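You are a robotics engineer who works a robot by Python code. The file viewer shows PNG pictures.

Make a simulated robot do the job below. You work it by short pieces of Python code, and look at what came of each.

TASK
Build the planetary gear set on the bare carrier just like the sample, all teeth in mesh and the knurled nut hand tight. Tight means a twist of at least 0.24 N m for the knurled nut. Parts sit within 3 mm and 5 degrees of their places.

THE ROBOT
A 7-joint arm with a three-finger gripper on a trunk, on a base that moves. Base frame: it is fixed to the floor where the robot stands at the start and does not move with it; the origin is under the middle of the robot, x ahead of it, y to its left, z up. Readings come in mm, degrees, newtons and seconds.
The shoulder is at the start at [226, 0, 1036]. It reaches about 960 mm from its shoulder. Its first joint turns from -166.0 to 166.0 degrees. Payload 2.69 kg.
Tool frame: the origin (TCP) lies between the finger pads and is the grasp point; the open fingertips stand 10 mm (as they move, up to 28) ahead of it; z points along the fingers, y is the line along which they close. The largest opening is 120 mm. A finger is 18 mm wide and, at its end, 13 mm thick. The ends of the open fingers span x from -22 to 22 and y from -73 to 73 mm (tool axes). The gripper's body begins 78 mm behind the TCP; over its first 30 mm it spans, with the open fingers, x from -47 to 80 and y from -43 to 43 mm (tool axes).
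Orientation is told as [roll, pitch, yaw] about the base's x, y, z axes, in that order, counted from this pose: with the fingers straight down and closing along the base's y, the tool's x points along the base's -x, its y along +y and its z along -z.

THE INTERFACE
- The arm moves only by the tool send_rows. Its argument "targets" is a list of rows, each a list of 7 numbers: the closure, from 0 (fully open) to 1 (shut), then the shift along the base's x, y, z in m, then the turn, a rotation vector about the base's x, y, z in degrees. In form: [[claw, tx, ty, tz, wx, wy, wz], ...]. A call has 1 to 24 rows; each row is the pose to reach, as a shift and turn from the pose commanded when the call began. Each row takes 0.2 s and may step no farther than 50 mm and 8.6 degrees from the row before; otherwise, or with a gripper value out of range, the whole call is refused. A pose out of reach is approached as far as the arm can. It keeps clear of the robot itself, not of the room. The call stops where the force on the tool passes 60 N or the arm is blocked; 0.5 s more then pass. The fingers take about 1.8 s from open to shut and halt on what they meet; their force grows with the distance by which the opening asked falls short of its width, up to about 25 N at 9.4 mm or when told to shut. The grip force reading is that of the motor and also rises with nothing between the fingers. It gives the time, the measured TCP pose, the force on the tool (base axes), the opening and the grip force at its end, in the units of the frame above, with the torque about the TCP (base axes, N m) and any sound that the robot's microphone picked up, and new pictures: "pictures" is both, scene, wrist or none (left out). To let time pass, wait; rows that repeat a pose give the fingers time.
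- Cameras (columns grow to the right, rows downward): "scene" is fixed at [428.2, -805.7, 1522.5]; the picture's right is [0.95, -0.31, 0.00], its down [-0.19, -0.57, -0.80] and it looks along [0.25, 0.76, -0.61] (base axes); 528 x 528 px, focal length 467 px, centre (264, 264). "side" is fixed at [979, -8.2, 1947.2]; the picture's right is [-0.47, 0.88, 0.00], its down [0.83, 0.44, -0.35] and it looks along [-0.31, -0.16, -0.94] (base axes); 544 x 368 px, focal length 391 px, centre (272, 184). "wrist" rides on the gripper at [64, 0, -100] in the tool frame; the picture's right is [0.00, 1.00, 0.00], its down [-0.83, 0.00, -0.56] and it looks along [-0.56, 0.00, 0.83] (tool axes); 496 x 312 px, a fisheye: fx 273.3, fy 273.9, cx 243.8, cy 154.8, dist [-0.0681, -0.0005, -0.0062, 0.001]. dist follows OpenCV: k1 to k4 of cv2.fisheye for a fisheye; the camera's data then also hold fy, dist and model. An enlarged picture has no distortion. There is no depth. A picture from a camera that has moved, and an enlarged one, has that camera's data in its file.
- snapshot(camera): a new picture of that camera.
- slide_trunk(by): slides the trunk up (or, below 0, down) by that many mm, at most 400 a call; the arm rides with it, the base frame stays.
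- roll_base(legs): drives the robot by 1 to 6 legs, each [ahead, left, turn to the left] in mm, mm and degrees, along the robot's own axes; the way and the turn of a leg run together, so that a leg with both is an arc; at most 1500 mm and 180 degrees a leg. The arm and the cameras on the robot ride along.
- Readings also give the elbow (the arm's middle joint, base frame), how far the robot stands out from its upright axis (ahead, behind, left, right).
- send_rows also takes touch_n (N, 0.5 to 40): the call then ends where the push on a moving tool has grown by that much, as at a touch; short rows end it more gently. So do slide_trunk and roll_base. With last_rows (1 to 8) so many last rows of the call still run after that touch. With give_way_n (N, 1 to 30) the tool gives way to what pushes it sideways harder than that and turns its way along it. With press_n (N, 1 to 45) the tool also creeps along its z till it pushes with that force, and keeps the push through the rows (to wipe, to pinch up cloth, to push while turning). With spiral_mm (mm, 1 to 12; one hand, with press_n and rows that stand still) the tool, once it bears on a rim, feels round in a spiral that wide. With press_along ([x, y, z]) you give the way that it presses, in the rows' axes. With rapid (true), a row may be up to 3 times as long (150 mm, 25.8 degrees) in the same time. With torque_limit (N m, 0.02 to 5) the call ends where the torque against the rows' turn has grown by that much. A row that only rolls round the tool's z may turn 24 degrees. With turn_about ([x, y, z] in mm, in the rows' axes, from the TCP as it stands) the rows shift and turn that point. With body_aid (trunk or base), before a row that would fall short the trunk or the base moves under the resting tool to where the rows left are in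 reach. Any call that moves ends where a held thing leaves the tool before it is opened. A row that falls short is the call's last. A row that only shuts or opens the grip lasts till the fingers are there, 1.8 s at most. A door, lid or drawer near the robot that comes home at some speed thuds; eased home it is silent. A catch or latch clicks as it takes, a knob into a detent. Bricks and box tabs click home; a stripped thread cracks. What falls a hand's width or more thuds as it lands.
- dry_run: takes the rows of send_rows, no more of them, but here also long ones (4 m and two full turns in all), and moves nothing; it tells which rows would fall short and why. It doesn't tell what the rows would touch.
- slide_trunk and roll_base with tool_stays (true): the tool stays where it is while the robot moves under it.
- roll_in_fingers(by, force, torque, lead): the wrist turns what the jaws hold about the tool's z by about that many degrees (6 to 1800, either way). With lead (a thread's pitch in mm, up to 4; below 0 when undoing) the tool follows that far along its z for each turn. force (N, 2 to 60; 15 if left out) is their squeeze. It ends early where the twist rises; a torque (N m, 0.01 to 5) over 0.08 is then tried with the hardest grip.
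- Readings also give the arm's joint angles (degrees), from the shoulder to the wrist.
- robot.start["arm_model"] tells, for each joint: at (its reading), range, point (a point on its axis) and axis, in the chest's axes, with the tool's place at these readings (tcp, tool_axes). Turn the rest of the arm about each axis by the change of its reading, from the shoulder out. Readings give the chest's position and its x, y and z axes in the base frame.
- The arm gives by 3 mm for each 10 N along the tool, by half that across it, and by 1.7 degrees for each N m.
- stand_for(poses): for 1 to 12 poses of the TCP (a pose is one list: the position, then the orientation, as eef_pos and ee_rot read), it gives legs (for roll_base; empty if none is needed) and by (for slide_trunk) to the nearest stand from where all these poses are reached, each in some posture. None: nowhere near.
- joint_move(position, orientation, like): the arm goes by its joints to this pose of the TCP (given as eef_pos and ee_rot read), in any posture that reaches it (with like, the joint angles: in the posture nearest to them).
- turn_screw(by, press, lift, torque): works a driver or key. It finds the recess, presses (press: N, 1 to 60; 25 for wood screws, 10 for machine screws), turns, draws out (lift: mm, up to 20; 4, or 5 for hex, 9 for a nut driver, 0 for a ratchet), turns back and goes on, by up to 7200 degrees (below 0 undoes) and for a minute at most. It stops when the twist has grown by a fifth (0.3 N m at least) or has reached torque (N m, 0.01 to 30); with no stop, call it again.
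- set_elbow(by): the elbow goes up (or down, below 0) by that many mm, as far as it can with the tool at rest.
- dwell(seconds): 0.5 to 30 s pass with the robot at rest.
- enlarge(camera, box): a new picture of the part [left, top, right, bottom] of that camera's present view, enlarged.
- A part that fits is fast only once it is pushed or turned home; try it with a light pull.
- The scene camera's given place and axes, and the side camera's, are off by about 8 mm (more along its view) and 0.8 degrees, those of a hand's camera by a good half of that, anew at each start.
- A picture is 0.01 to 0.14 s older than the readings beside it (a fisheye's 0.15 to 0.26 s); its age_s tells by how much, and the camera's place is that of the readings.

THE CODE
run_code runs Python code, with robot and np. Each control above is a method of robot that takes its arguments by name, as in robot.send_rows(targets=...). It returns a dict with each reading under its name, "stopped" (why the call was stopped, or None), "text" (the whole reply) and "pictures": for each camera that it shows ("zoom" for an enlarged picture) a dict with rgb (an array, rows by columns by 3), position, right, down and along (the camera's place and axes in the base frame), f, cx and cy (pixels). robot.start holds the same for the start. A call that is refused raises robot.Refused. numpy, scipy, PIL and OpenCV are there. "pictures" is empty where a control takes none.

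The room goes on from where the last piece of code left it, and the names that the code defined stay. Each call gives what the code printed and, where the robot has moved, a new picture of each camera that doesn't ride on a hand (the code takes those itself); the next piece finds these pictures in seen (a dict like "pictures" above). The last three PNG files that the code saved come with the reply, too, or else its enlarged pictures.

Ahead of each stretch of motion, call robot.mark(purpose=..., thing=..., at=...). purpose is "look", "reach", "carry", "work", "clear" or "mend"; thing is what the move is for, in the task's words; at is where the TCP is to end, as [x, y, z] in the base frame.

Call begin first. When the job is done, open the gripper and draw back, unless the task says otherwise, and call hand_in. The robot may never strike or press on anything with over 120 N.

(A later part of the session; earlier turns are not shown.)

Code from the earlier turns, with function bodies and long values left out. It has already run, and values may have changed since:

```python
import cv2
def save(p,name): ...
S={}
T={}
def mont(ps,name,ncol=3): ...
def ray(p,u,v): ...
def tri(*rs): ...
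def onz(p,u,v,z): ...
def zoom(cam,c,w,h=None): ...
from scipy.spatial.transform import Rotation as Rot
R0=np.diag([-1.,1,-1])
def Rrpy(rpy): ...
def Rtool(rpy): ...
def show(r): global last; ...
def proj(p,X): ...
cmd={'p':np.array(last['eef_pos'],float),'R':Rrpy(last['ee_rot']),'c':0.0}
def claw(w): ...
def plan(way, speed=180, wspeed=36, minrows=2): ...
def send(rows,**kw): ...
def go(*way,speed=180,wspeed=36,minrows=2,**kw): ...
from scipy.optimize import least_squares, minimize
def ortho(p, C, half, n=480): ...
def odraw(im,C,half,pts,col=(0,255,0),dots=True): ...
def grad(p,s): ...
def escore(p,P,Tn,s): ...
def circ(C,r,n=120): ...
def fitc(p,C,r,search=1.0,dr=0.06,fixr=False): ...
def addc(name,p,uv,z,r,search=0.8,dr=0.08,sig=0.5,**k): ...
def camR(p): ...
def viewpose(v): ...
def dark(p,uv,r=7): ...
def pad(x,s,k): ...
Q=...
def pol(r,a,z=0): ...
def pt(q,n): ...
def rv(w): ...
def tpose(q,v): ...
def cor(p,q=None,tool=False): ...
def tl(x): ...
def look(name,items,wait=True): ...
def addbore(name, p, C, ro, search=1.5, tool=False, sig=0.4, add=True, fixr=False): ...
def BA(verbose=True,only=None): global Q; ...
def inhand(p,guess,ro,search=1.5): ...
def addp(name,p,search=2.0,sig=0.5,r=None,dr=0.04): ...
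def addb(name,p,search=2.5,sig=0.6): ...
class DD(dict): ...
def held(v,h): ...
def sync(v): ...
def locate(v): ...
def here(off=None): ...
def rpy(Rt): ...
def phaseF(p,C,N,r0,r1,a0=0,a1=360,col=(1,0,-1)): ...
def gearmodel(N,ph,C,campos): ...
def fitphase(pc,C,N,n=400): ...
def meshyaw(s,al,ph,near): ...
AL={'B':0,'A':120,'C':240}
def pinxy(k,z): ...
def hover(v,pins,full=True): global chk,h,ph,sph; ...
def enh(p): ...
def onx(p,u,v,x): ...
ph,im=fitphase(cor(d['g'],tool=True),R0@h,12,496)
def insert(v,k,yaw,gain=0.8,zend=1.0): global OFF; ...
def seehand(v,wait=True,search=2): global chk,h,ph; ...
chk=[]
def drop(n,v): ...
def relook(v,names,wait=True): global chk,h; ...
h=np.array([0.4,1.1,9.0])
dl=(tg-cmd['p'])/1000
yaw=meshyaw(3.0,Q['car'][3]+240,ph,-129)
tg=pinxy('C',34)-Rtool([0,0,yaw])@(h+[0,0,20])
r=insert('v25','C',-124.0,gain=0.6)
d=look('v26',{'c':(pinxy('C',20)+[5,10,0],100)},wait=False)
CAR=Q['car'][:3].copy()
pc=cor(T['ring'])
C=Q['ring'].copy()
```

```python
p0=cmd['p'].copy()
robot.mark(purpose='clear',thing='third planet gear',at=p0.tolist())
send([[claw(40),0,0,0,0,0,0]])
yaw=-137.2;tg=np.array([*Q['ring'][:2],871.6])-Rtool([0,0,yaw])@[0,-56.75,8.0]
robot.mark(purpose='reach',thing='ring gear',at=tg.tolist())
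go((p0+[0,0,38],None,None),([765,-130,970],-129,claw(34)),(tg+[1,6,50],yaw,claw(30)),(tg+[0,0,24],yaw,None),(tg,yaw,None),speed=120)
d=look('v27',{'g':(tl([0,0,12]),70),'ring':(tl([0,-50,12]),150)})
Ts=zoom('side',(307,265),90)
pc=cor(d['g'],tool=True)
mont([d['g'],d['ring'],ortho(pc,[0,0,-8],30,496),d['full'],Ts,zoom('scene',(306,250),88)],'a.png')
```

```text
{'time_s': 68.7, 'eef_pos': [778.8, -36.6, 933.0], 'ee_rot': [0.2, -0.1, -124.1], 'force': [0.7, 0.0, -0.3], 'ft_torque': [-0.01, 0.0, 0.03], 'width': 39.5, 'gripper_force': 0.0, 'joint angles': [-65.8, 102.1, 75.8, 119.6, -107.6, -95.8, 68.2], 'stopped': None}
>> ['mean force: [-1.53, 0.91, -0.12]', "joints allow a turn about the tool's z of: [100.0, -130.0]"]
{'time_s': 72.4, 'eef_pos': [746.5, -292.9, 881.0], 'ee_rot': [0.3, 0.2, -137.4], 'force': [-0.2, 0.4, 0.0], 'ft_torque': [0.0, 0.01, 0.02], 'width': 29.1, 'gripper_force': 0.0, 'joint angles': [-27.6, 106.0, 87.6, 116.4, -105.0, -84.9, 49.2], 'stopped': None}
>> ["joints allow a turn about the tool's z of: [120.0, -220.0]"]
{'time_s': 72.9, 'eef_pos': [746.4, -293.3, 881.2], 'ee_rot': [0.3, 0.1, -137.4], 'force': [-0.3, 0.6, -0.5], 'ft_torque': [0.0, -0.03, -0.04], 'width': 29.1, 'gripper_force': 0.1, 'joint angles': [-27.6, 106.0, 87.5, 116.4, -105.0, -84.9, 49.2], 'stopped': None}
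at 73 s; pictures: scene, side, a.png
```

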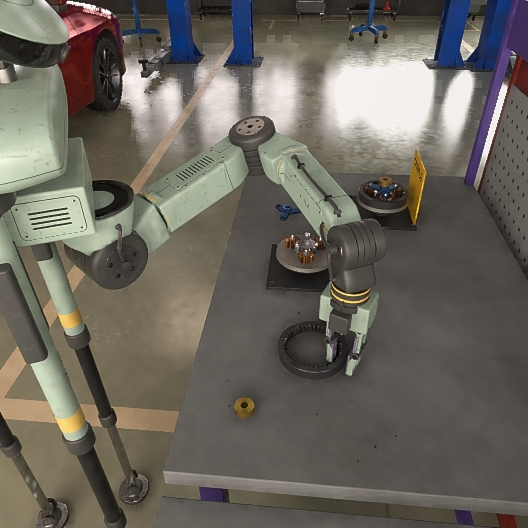

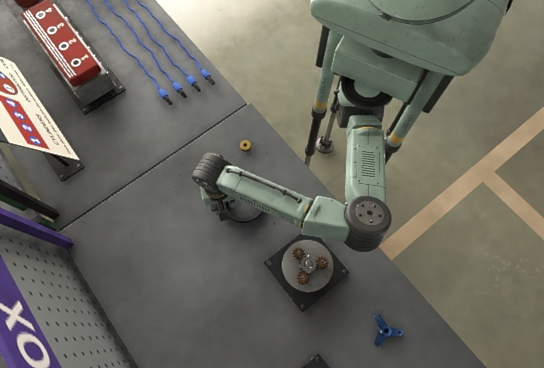

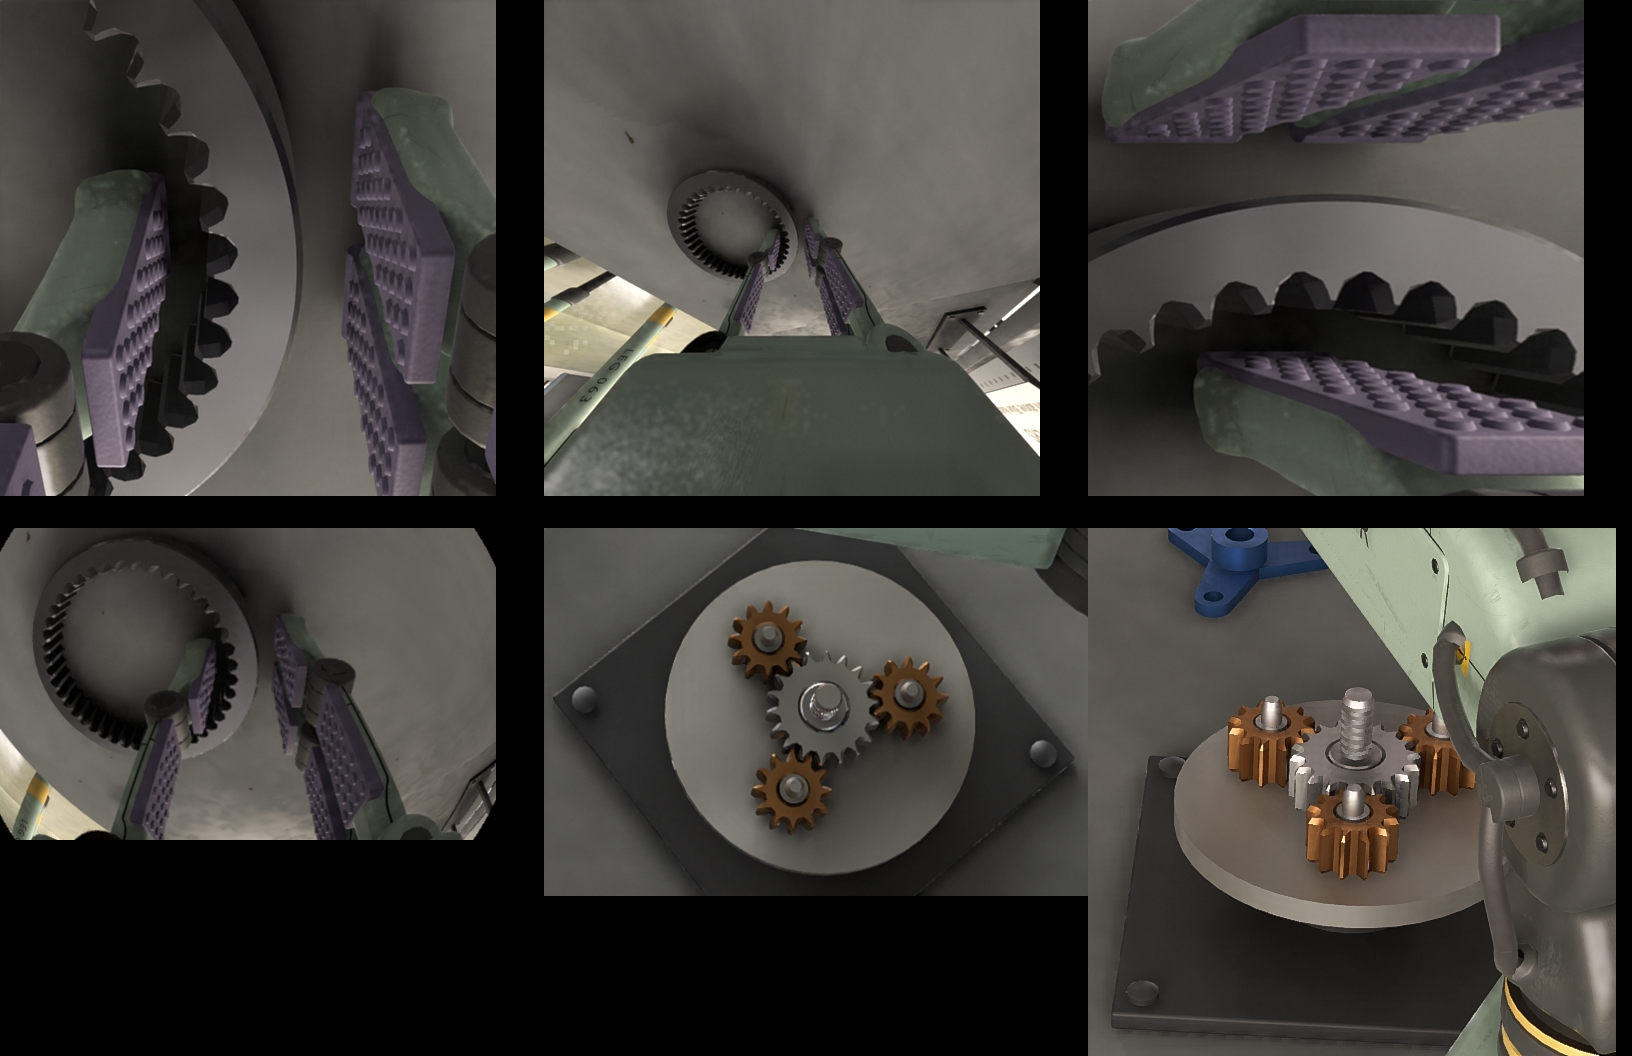

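```python
RG=np.array([63.1,54.85,0.6,53.6,2.35,51.3,3.05])
def ringmodel(G=None):
    G=RG if G is None else G
    P,Tn=circ([0,0,0],G[0],420);P=[P];Tn=[Tn]
    for k in range(42):
        M=rv([0,0,90+(k+.5)*360/42])
        for s in(1,-1):
            for a,b,n in [([G[1],s*G[2],0],[G[3],s*G[4],0],4),([G[3],s*G[4],0],[G[5],s*G[6],0],3),([G[1],0,0],[G[1],s*G[2],0],1)]:
                a=np.array(a);b=np.array(b);u=(np.arange(n)+.5)/n;P.append((a+u[:,None]*(b-a))@M.T);Tn.append(np.tile(M@(b-a)/np.linalg.norm(b-a),(n,1)))
    return np.vstack(P),np.vstack(Tn)
def ringlook(v,x,wait=True):
    it={}
    for i,a in enumerate((95,150,205,260,315)):
        it['r%d'%i]=(tl(R0@(x[:3]+rv(x[3:])@pol(56,a))),46)
    d=look(v,it,wait=wait);return [cor(d[k],tool=True) for k in it]
def fitring(pcs,x0,shape=False,scales=(5,2.5,1.2)):
    global RG
    x=np.r_[x0,RG] if shape else np.array(x0,float)
    for s in scales:
        P,Tn=ringmodel(x[6:] if shape else None);W=P@rv(x[3:6]).T+x[:3];ang=np.degrees(np.arctan2(P[:,1],P[:,0]))%360
        ms=[(lambda uv:(uv.min(1)>8)&(uv.max(1)<488)&((ang>62)&(ang<350)))(proj(p,W)) for p in pcs]
        def f(x):
            P1,T1=ringmodel(x[6:]) if shape else (P,Tn);M=rv(x[3:6]);W=P1@M.T+x[:3];U=T1@M.T
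            return -sum(escore(p,W[m],U[m],s)*m.sum() for p,m in zip(pcs,ms) if m.any())/sum(m.sum() for m in ms)
        o=minimize(f,x,method='BFGS',options=dict(eps=0.004,maxiter=60,gtol=1e-3));x=o.x
    if shape: RG=x[6:].copy()
    ims=[]
    for p in pcs:
        im=np.clip(np.asarray(p['rgb']).astype(float)*1.6,0,255).astype(np.uint8)
        for a in proj(p,ringmodel()[0][::2]@rv(x[3:6]).T+x[:3]):
            if abs(a).max()<2000: cv2.circle(im,(int((a[0]-.5)*16),int((a[1]-.5)*16)),10,(0,255,0),-1,cv2.LINE_AA,4)
        ims.append(im)
    print('ring',x,'score',-o.fun);return x[:6],ims
xr=np.array([0,-57.4,-8,0,0,0.])
pcs=ringlook('v27',xr);xr,ims=fitring(pcs,xr);xr,ims=fitring(pcs,xr,shape=False,scales=(1.2,))
mont(ims,'a.png')
ims=[]
for k in 'ABC':
    a,im=fitphase(cor(Ts),pinxy(k,20),12,330);ims.append(im);al=Q['car'][3]+AL[k];print(k,a,phaseF(cor(Ts),pinxy(k,19),12,14,16.3,al-120,al+120))
a,im=fitphase(cor(Ts),CAR+[0,0,20],18,330);print('sun',a);mont(ims+[im],'b.png',4)
```

```text
ring [ -0.46 -57.47  -6.96  -0.22  -0.15   0.45] score 1.885699296896163
ring [ -0.46 -57.47  -6.96  -0.22  -0.15   0.45] score 1.885699296896163
A 25.8 (np.float64(25.98), np.float64(9.1))
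B 26.900000000000002 (np.float64(25.95), np.float64(9.5))
C 24.5 (np.float64(26.15), np.float64(10.3))
sun 3.0000000000000013
at 73 s; pictures: a.png, b.png
```

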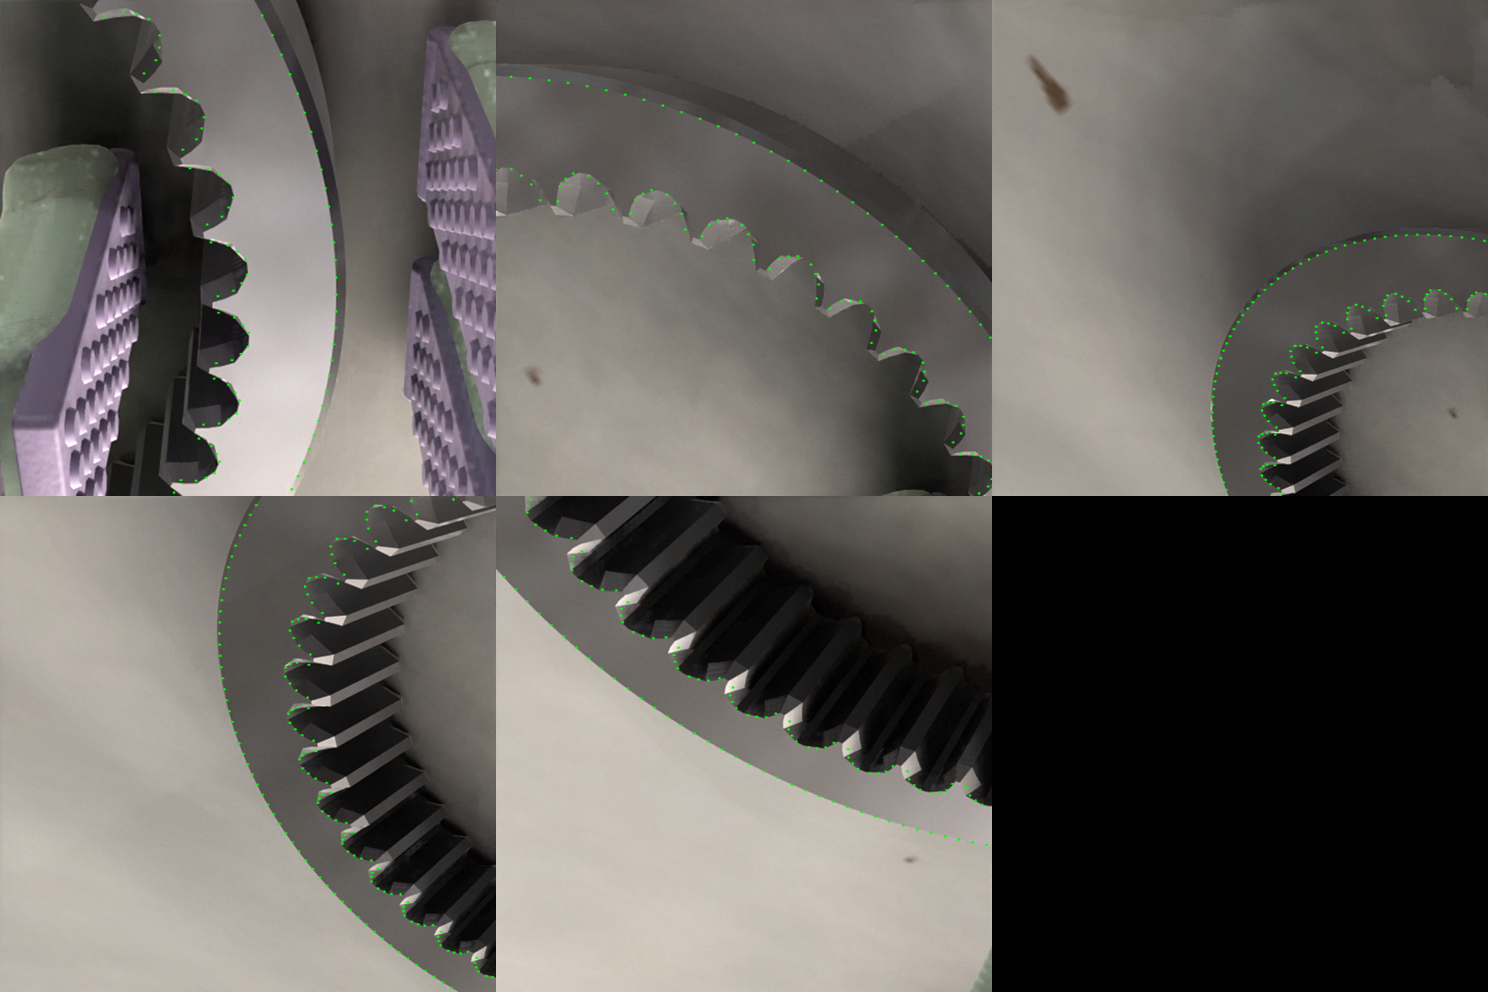

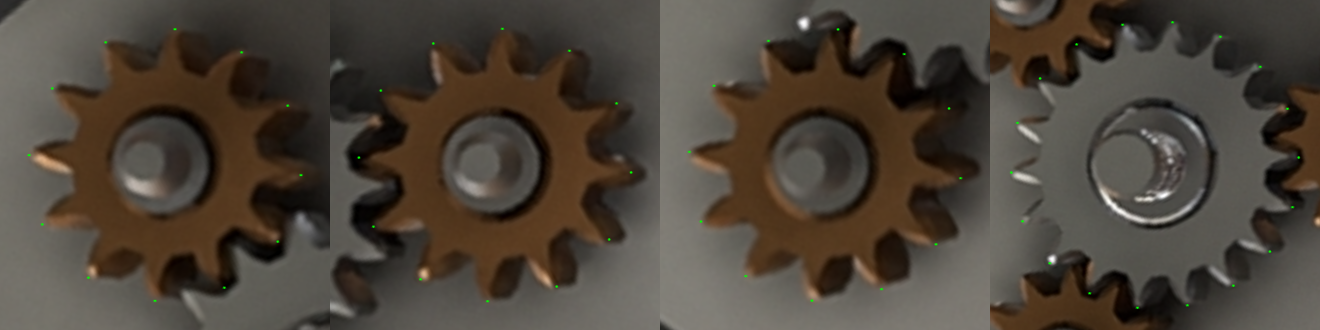

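```python
dl=Rtool([0,0,-137.3])@[0.6,-0.6,0]/1000
robot.mark(purpose='reach',thing='ring gear',at=(cmd['p']+dl*1000).tolist())
send([[claw(24),*dl,0,0,0],[1.0,*dl,0,0,0]])
robot.mark(purpose='carry',thing='ring gear',at=(cmd['p']+[0,0,18]).tolist())
go((cmd['p']+[0,0,18],None,None),speed=20)
pcs=ringlook('v28',xr);print(last['text'])
xr0=xr.copy();xr,ims=fitring(pcs,xr0+[0.5,0.6,0,0,0,0],scales=(9,5,2.5,1.2))
mont(ims+[zoom('scene',(320,340),100)],'a.png')
```

```text
{'time_s': 74.1, 'eef_pos': [746.2, -293.5, 881.5], 'ee_rot': [0.3, 0.1, -137.3], 'force': [-0.7, 0.3, 0.8], 'ft_torque': [0.0, 0.01, 0.04], 'width': 14.7, 'gripper_force': 25.1, 'joint angles': [-27.8, 105.9, 87.5, 116.5, -105.0, -84.9, 49.2], 'stopped': None}
>> ["joints allow a turn about the tool's z of: [120.0, -220.0]"]
{'time_s': 75.9, 'eef_pos': [745.8, -292.2, 899.6], 'ee_rot': [0.3, -0.1, -137.3], 'force': [0.2, 0.5, -7.6], 'ft_torque': [-0.24, -0.26, 0.01], 'width': 14.7, 'gripper_force': 25.0, 'joint angles': [-28.2, 106.6, 85.1, 115.9, -106.9, -86.7, 49.7], 'stopped': None}
>> ["joints allow a turn about the tool's z of: [120.0, -220.0]"]
{'time_s': 76.4, 'eef_pos': [746.3, -292.5, 899.5], 'ee_rot': [0.3, -0.1, -137.3], 'force': [-0.1, 0.7, -6.9], 'ft_torque': [-0.27, -0.26, 0.0], 'width': 14.7, 'gripper_force': 24.8, 'joint angles': [-28.2, 106.6, 85.2, 115.8, -106.9, -86.7, 49.8], 'stopped': None}
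time_s: 76.4
eef_pos: [746.3, -292.5, 899.5]
ee_rot: [0.3, -0.1, -137.3]
force: [-0.1, 0.7, -6.9]
mean force: [-0.46, 0.13, -6.72]
ft_torque: [-0.27, -0.26, 0.0]
width: 14.7
gripper_force: 24.8
joint angles: [-28.2, 106.6, 85.2, 115.8, -106.9, -86.7, 49.8]
elbow: [698.2, 68.3, 1144.3]
trunk travel left (down, up): [-614.0, -1.0]
robot x, y, heading: [149.1, -72.6, 0.4]
stands out: [665.0, 306.0, 306.0, 306.0]
chest position: [276.7, -66.2, 1037.9]
chest axes: [[1.0, 0.0062, -0.0004], [-0.0062, 1.0, 0.0001], [0.0004, -0.0001, 1.0]]
ring [  0.08 -57.03  -7.53  -0.62  -2.31  -0.26] score 0.8277019797847757
at 76 s; pictures: scene, side, a.png
```

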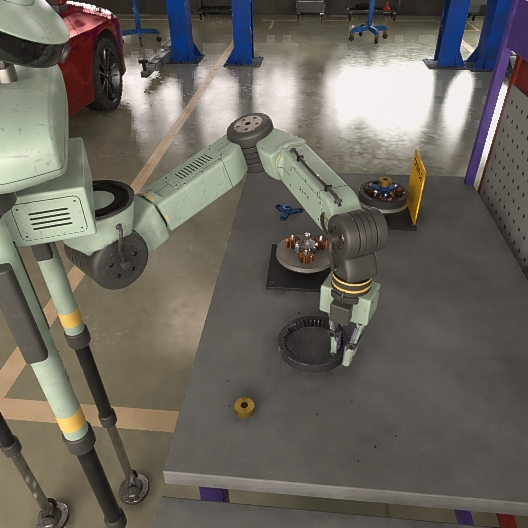

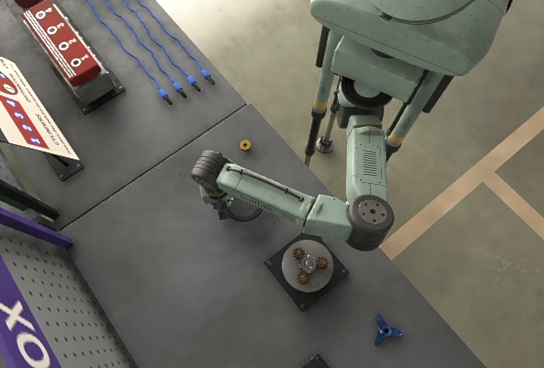

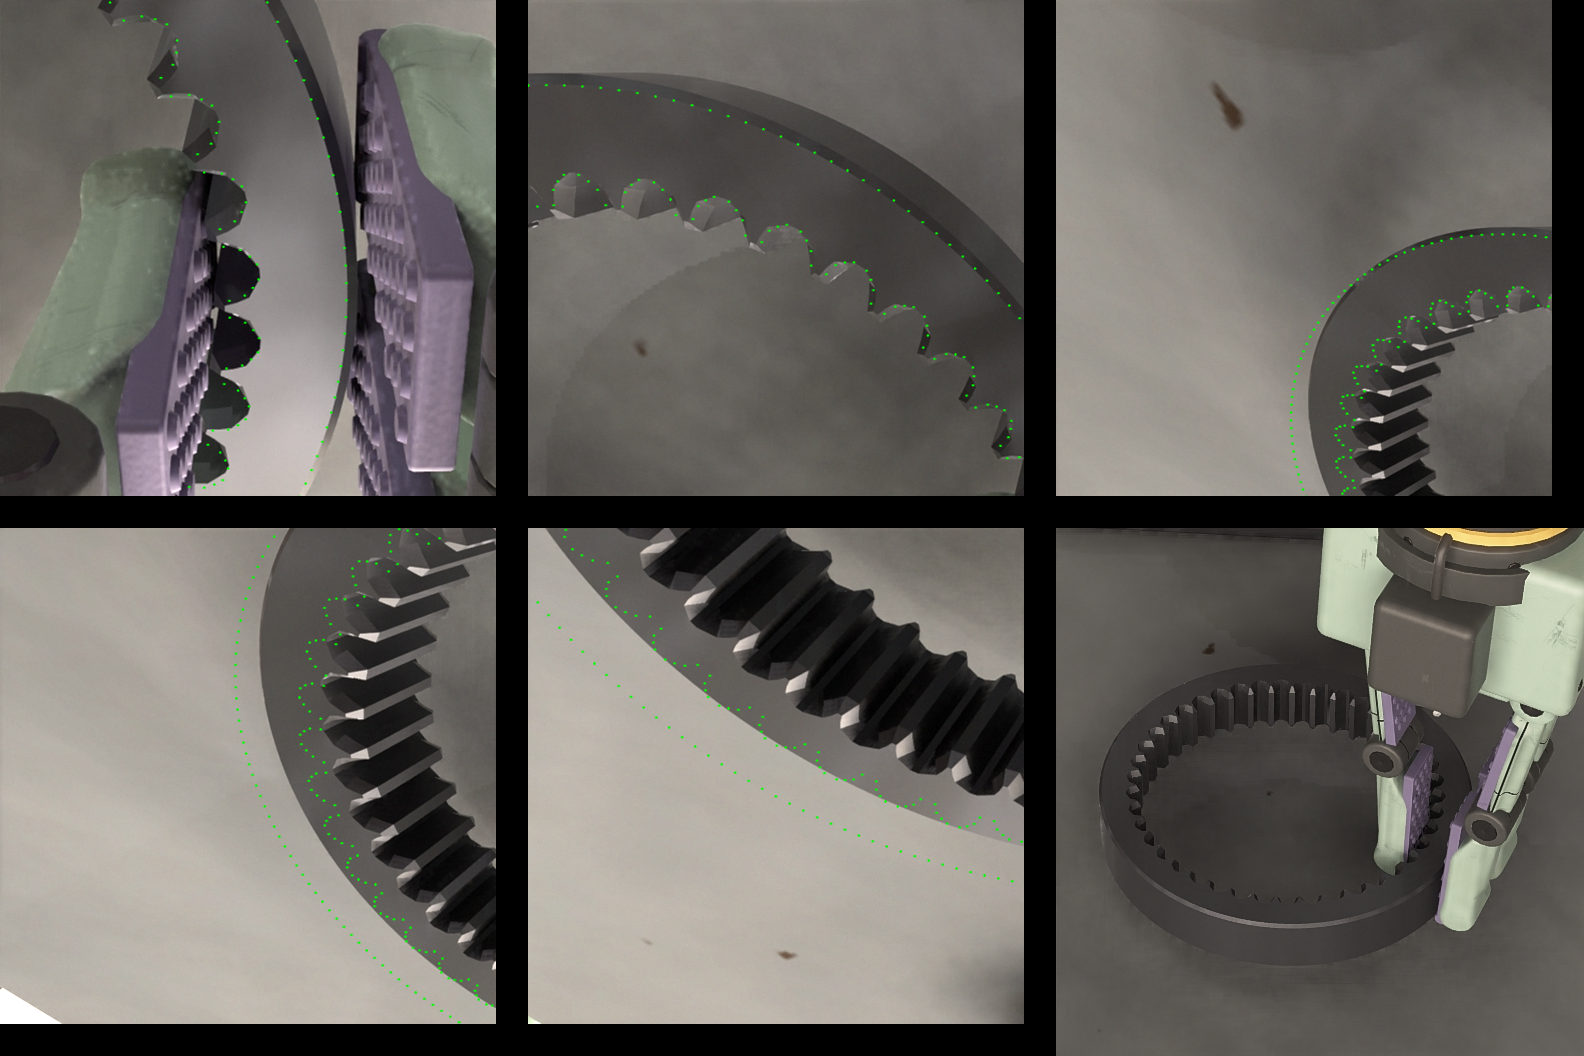

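```python
def ringinit(pcs,rng=np.arange(-2,9,0.3)):
    P,Tn=ringmodel();P=P[::2];Tn=Tn[::2];best=(-1,)
    for a in rng:
        for b in (-1,-0.5,0,0.5,1):
          for z in (-6.5,-7.3,-8.1):
            M=rv([a,b,0]);c=np.array([0,0,z])+M@[0,-57.0,0];W=P@M.T+c;e=0
            for p in pcs:
                uv=proj(p,W);m=(uv.min(1)>8)&(uv.max(1)<488)
                if m.any(): e+=escore(p,W[m],(Tn@M.T)[m],2.5)
            if e>best[0]: best=(e,np.r_[c,a,b,0])
    return best[1]
xr,ims=fitring(pcs,ringinit(pcs),scales=(2.5,1.2))
mont(ims,'a.png');print(rpy(viewpose('v28')[1]),rpy(viewpose('v27')[1]))
```

```text
ring [  0.09 -56.92 -10.17   2.4   -0.09   0.14] score 1.8614235259644494
[   0.27   -0.07 -137.29] [   0.39    0.23 -137.34]
at 76 s; pictures: a.png
```

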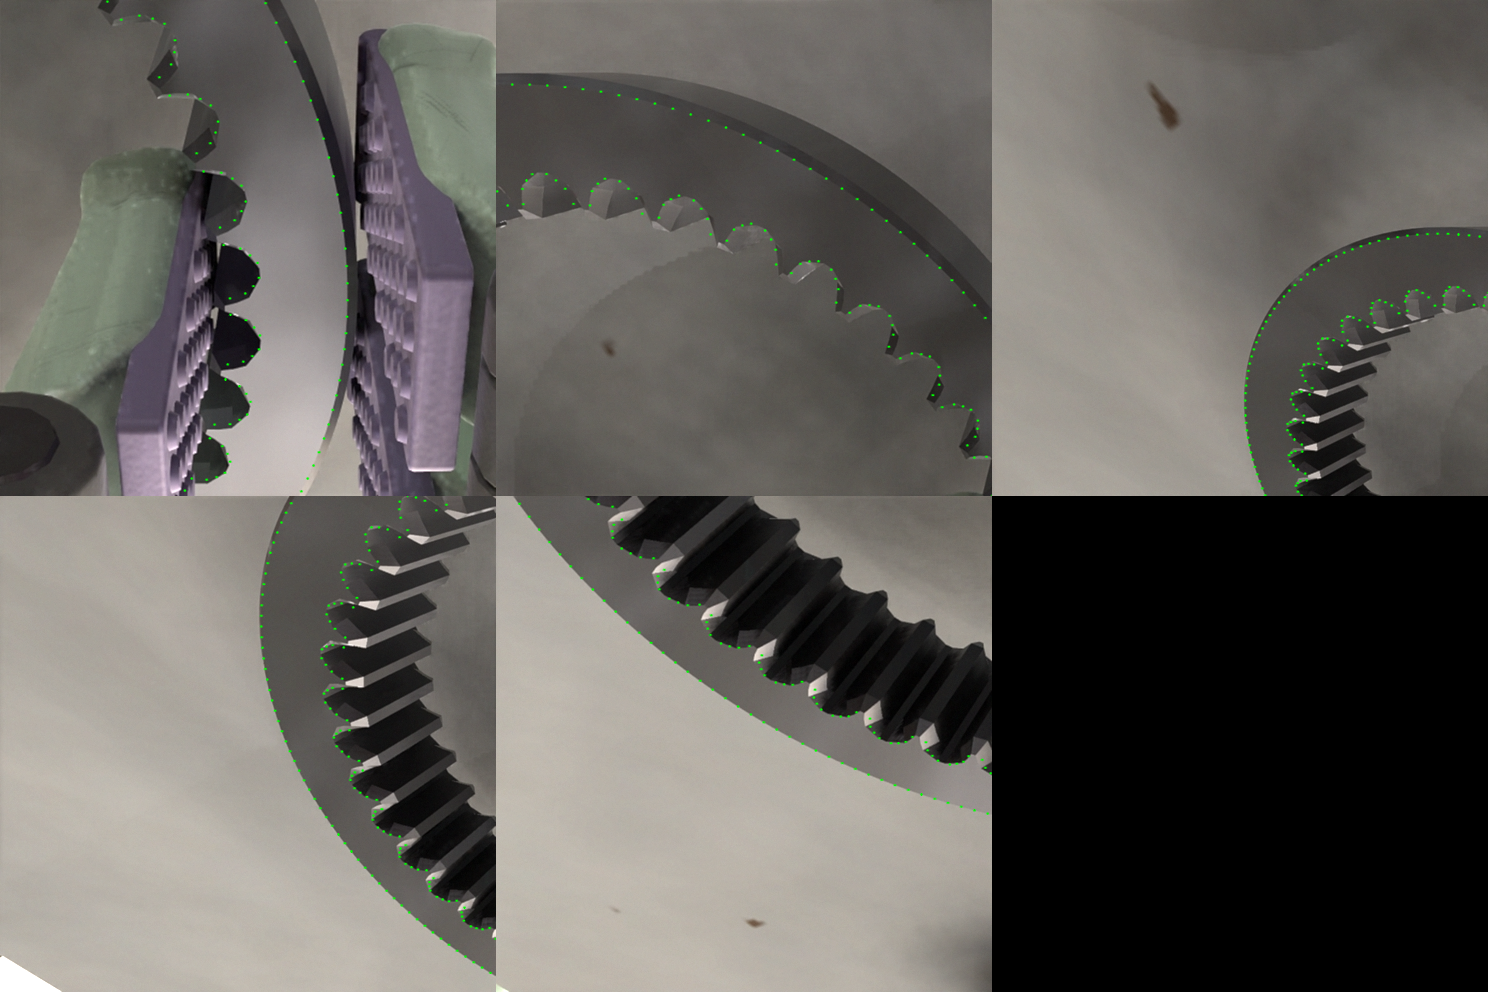

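```python
def ringtarget(xr,zb,psi=-142.35):
    Ra=rv([0,0,psi])@rv(xr[3:]).T
    return CAR+[0,0,zb+20]-Ra@xr[:3],Ra
tg,Ra=ringtarget(xr,27)
o=Rot.from_matrix(Ra).as_euler('xyz',degrees=True);print(tg,o,cmd['p'],cmd['R'].as_euler('xyz',degrees=True))
cmd.update(p=(cmd['p']+np.array(last['eef_pos']))/2,R=Rrpy([0.25,-0.1,-137.3]))
robot.mark(purpose='carry',thing='ring gear',at=tg.tolist())
r=go(([756,-262,950],o*[1,1,0]+[0,0,-138.5],None),([785,-172,992],o,None),(tg+[-3,-9,32],o,None),(tg+[0,0,14],o,None),(tg,o,None),speed=75)
def ringhover(v,names=('pinA','pinB','pinC','stud'),wait=True):
    global xr,chk
    pcs=ringlook(v,xr,wait);xr,ims=fitring(pcs,ringinit(pcs),scales=(2.5,1.2))
    d=look(v,{n:(pt(Q,n),35) for n in names});chk=[];Q[v]=np.zeros(6)
    for n in names: addp(n,d[n],search=3)
    locate(v);t,R=tpose(Q,v);Ra=R@R0;Rb=Ra@rv(xr[3:])
    print('ring bottom centre off',t+Ra@xr[:3]+Rb@[0,0,-20]-CAR,'ring rpy',Rot.from_matrix(Rb).as_euler('xyz',degrees=True))
    mont(ims+[d['full']],'a.png');mont(chk,'b.png',4)
if not r['stopped']:
    ringhover('v29');save(zoom('scene',(308,240),88),'c.png')
```

```text
[827.76 -47.56 956.52] [  -2.4     0.08 -142.49] [ 745.01 -290.87  897.6 ] [   0.     0.  -137.2]
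{'time_s': 78.5, 'eef_pos': [766.8, -224.3, 977.8], 'ee_rot': [-2.4, 0.1, -140.8], 'force': [-0.3, 0.1, -0.3], 'ft_torque': [0.0, 0.01, -0.03], 'width': 0.0, 'gripper_force': 18.6, 'joint angles': [-37.0, 110.5, 76.4, 111.3, -115.1, -96.7, 63.2], 'stopped': 'stopped in row 9: the held thing left the tool; the commanded pose is now the measured one'}
>> ["joints allow a turn about the tool's z of: [110.0, -240.0]", 'stopped in row 9: the held thing left the tool; the commanded pose is now the measured one']
at 78 s; pictures: scene, side
```

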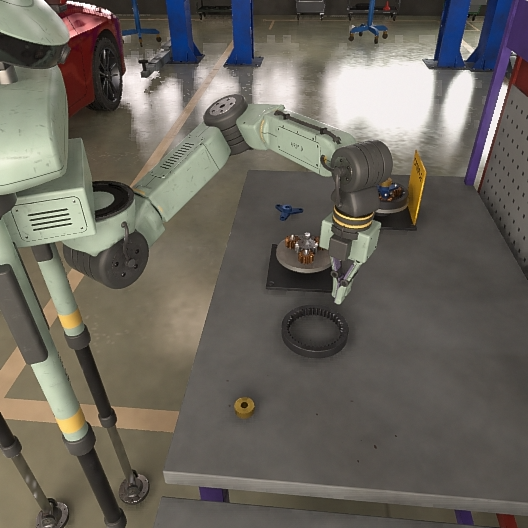

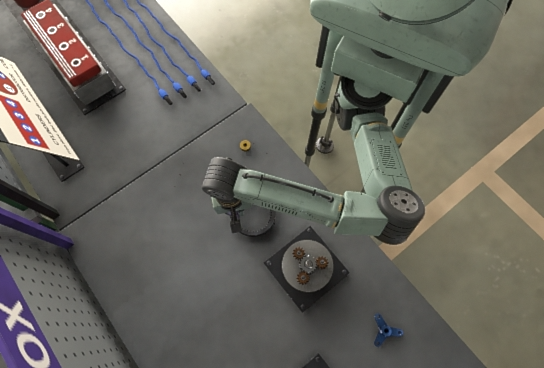

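```python
print(last['text'])
show(robot.dwell(seconds=0.5))
Sr=zoom('scene',(315,331),88);Tr=zoom('side',(254,216),90)
C=onz(cor(Sr),264,244,871.6);C,rr,e=fitc(cor(Sr),C,63.2,5,0.01);print(C,rr)
d=look('v30',{'fing':(tl([0,0,5]),80)},wait=False)
mont([Sr,Tr,ortho(cor(Sr),C,70,528),d['full'],d['fing'],zoom('side',(307,265),90)],'a.png')
```

```text
time_s: 78.5
eef_pos: [766.8, -224.3, 977.8]
ee_rot: [-2.4, 0.1, -140.8]
force: [-0.3, 0.1, -0.3]
ft_torque: [0.0, 0.01, -0.03]
width: 0.0
gripper_force: 18.6
joint angles: [-37.0, 110.5, 76.4, 111.3, -115.1, -96.7, 63.2]
elbow: [661.8, 107.6, 1172.1]
joints allow a turn about the tool's z of: [110.0, -240.0]
trunk travel left (down, up): [-613.0, 0.0]
robot x, y, heading: [149.1, -72.6, 0.4]
stands out: [693.0, 306.0, 306.0, 306.0]
chest position: [276.3, -67.2, 1036.6]
chest axes: [[1.0, 0.0062, 0.0], [-0.0062, 1.0, 0.0002], [0.0, -0.0002, 1.0]]
stopped in row 9: the held thing left the tool; the commanded pose is now the measured one
{'time_s': 79.0, 'eef_pos': [766.9, -224.2, 977.8], 'ee_rot': [-2.4, 0.0, -140.7], 'force': [0.3, 0.5, -1.0], 'ft_torque': [0.01, 0.01, -0.01], 'width': 0.0, 'gripper_force': 19.7, 'joint angles': [-37.0, 110.5, 76.3, 111.4, -115.1, -96.7, 63.1], 'stopped': None}
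[ 728.88 -206.16  871.6 ] 64.02984102028927
at 79 s; pictures: scene, side, a.png
```

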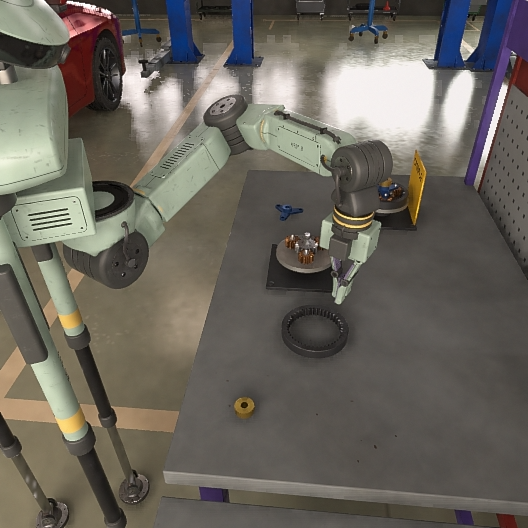

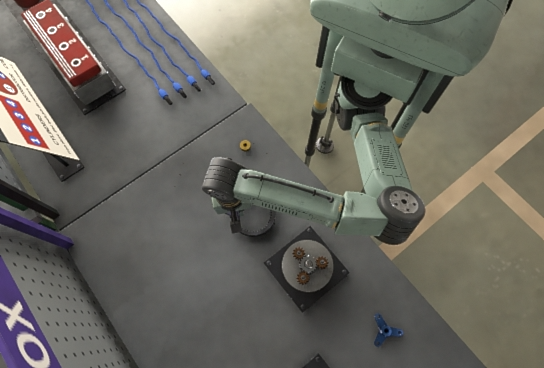

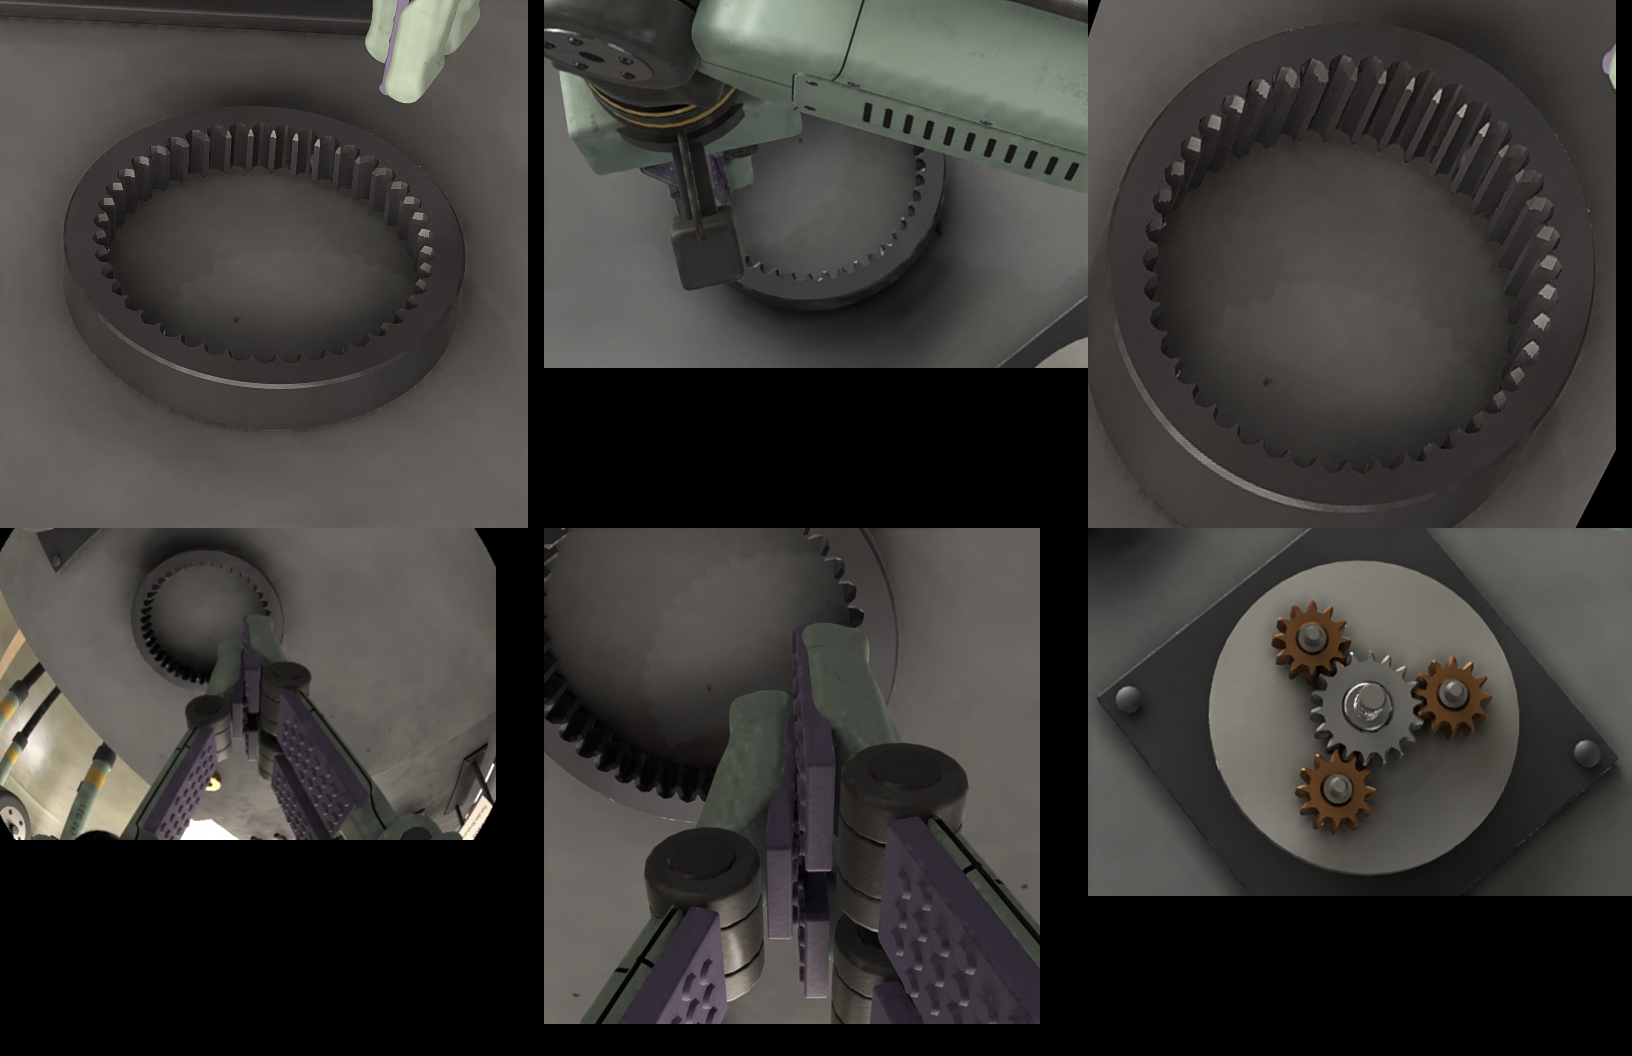

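```python
d=look('v30',{'ring':(C,140)},wait=False)
P,Tn=ringmodel();P=P[420:];Tn=Tn[420:]
for p in (Sr,d['ring']):
    pc=cor(p);Cc,rr,e=fitc(pc,C,63.1,2.5,0.005);best=max((escore(pc,P@rv([0,0,a]).T+Cc,Tn@rv([0,0,a]).T,1.2),a) for a in np.arange(-146.5,-137.9,0.1));print(Cc,rr,best)
yaw=best[1];RC=Cc.copy()
t,R=viewpose('v30');cmd.update(p=t.copy(),R=Rot.from_matrix(R@R0));print(t)
tg=RC-Rtool([0,0,yaw])@[0,-56.9,8.0]
robot.mark(purpose='mend',thing='ring gear',at=tg.tolist())
go((tg+[0,0,34],yaw,claw(27)),(tg,yaw,None),speed=80)
xr=np.array([0,-56.9,-8,0,0,0.]);pcs=ringlook('v31',xr);xr,ims=fitring(pcs,xr,scales=(9,5,2.5,1.2));mont(ims,'a.png')
```

```text
[ 728.88 -206.16  871.6 ] 64.02973907091885 (np.float64(1.5209243011474416), np.float64(-145.70000000000005))
[ 730.42 -205.53  871.6 ] 63.82725741831042 (np.float64(1.6775907550898232), np.float64(-146.5))
[ 768.   -223.1   976.27]
{'time_s': 81.8, 'eef_pos': [761.4, -253.1, 880.7], 'ee_rot': [0.0, -0.2, -146.2], 'force': [-0.5, -0.4, 0.0], 'ft_torque': [-0.01, -0.04, 0.0], 'width': 27.3, 'gripper_force': 0.1, 'joint angles': [-33.8, 103.5, 85.7, 117.4, -104.0, -87.6, 62.8], 'stopped': None}
>> ["joints allow a turn about the tool's z of: [110.0, -240.0]"]
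{'time_s': 82.3, 'eef_pos': [761.4, -253.0, 880.7], 'ee_rot': [0.0, -0.2, -146.2], 'force': [0.0, -0.3, -0.2], 'ft_torque': [0.02, 0.0, -0.03], 'width': 27.3, 'gripper_force': 0.1, 'joint angles': [-33.8, 103.5, 85.7, 117.4, -104.0, -87.6, 62.8], 'stopped': None}
ring [  0.76 -54.76  -7.11   0.11   0.1   -0.44] score 1.852164431371127
at 82 s; pictures: scene, side, a.png
```

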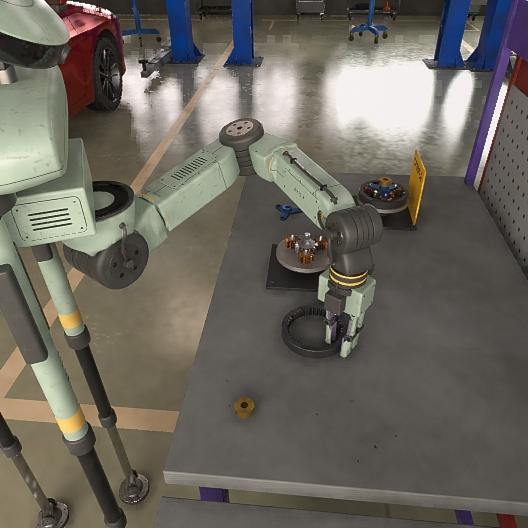

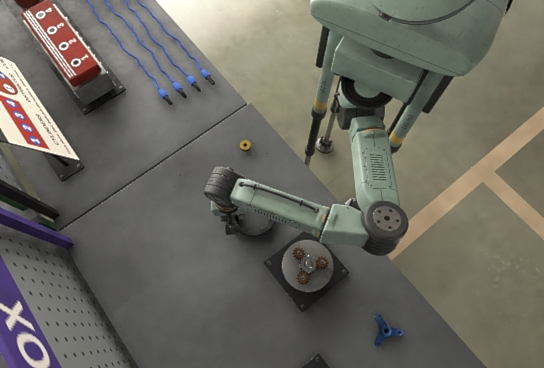

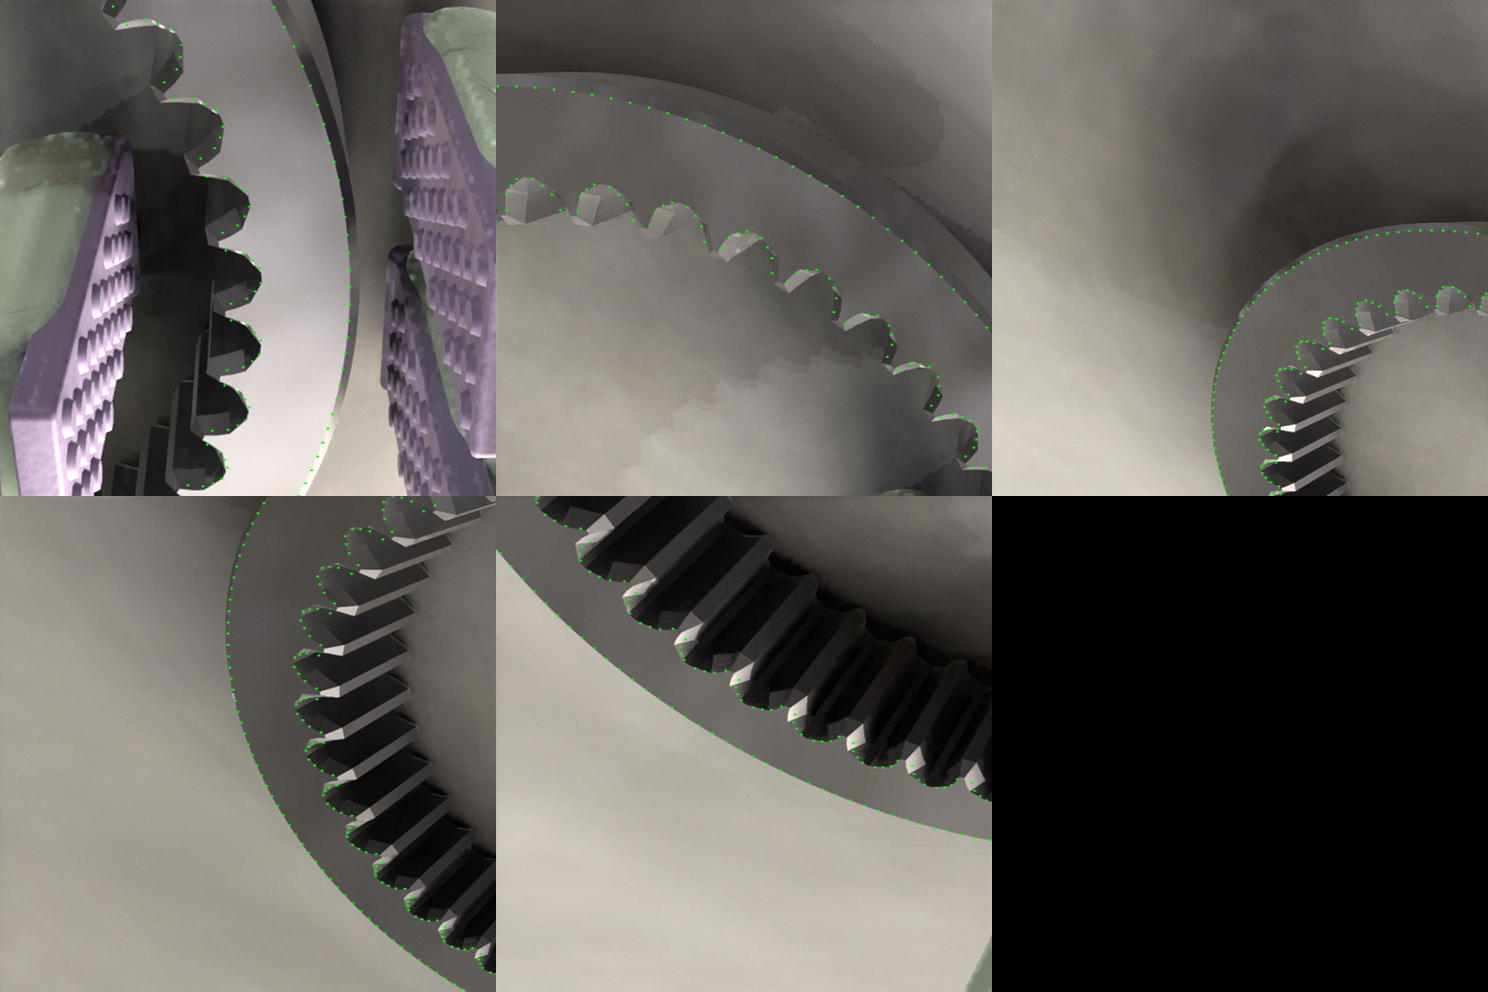

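```python
dl=rv([0,0,-146.2])@[0.9,1.9,0]/1000
robot.mark(purpose='mend',thing='ring gear',at=(cmd['p']+dl*1000+[0,0,-2]).tolist())
c=cmd['c']
r=send([[c,dl[0]*min(1,(i+1)/2),dl[1]*min(1,(i+1)/2),-0.0006*(i+1),0,0,0] for i in range(4)],touch_n=2.5)
send([[1.0,0,0,0,0,0,0]])
def ringstate(v,wait=True):
    global xr
    pcs=ringlook(v,xr,wait);xr,ims=fitring(pcs,ringinit(pcs),scales=(2.5,1.2));print(v,'top at grip',xr[:3]+rv(xr[3:])@[0,57,0],'tilt',xr[3]);return ims
def ringinit(pcs,rng=np.arange(-1,8,0.4)):
    P,Tn=ringmodel();P=P[::3];Tn=Tn[::3];best=(-1,)
    for a in rng:
        for b in (-0.6,0,0.6):
          for z in np.arange(-4.2,-10,-0.8):
            M=rv([a,b,xr[5]]);c=np.array([0,0,z])+M@[0,-57.0,0];W=P@M.T+c;e=0
            for p in pcs:
                uv=proj(p,W);m=(uv.min(1)>8)&(uv.max(1)<488)
                if m.any(): e+=escore(p,W[m],(Tn@M.T)[m],2.5)
            if e>best[0]: best=(e,np.r_[c,a,b,xr[5]])
    return best[1]
ims=ringstate('v32',False);mont(ims,'a.png')
```

```text
{'time_s': 83.5, 'eef_pos': [761.1, -255.6, 877.1], 'ee_rot': [0.0, -0.1, -146.2], 'force': [-0.2, 0.4, 0.1], 'ft_torque': [-0.03, 0.0, -0.01], 'width': 27.3, 'gripper_force': 0.0, 'joint angles': [-33.4, 103.3, 86.0, 117.2, -103.7, -87.5, 62.6], 'stopped': None}
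>> ["joints allow a turn about the tool's z of: [110.0, -240.0]"]
{'time_s': 84.5, 'eef_pos': [761.0, -255.3, 877.0], 'ee_rot': [0.0, 0.0, -146.4], 'force': [-0.2, 1.1, 0.0], 'ft_torque': [0.04, 0.0, -0.04], 'width': 14.5, 'gripper_force': 24.9, 'joint angles': [-33.4, 103.3, 86.0, 117.2, -103.7, -87.5, 62.7], 'stopped': None}
>> ['mean force: [-0.04, 0.22, 0.14]', "joints allow a turn about the tool's z of: [110.0, -240.0]"]
ring [ -0.17 -56.43  -4.7    0.09   0.13  -0.64] score 1.8167665151849182
v32 top at grip [ 0.47  0.57 -4.61] tilt 0.09321496128357108
at 85 s; pictures: scene, side, a.png
```

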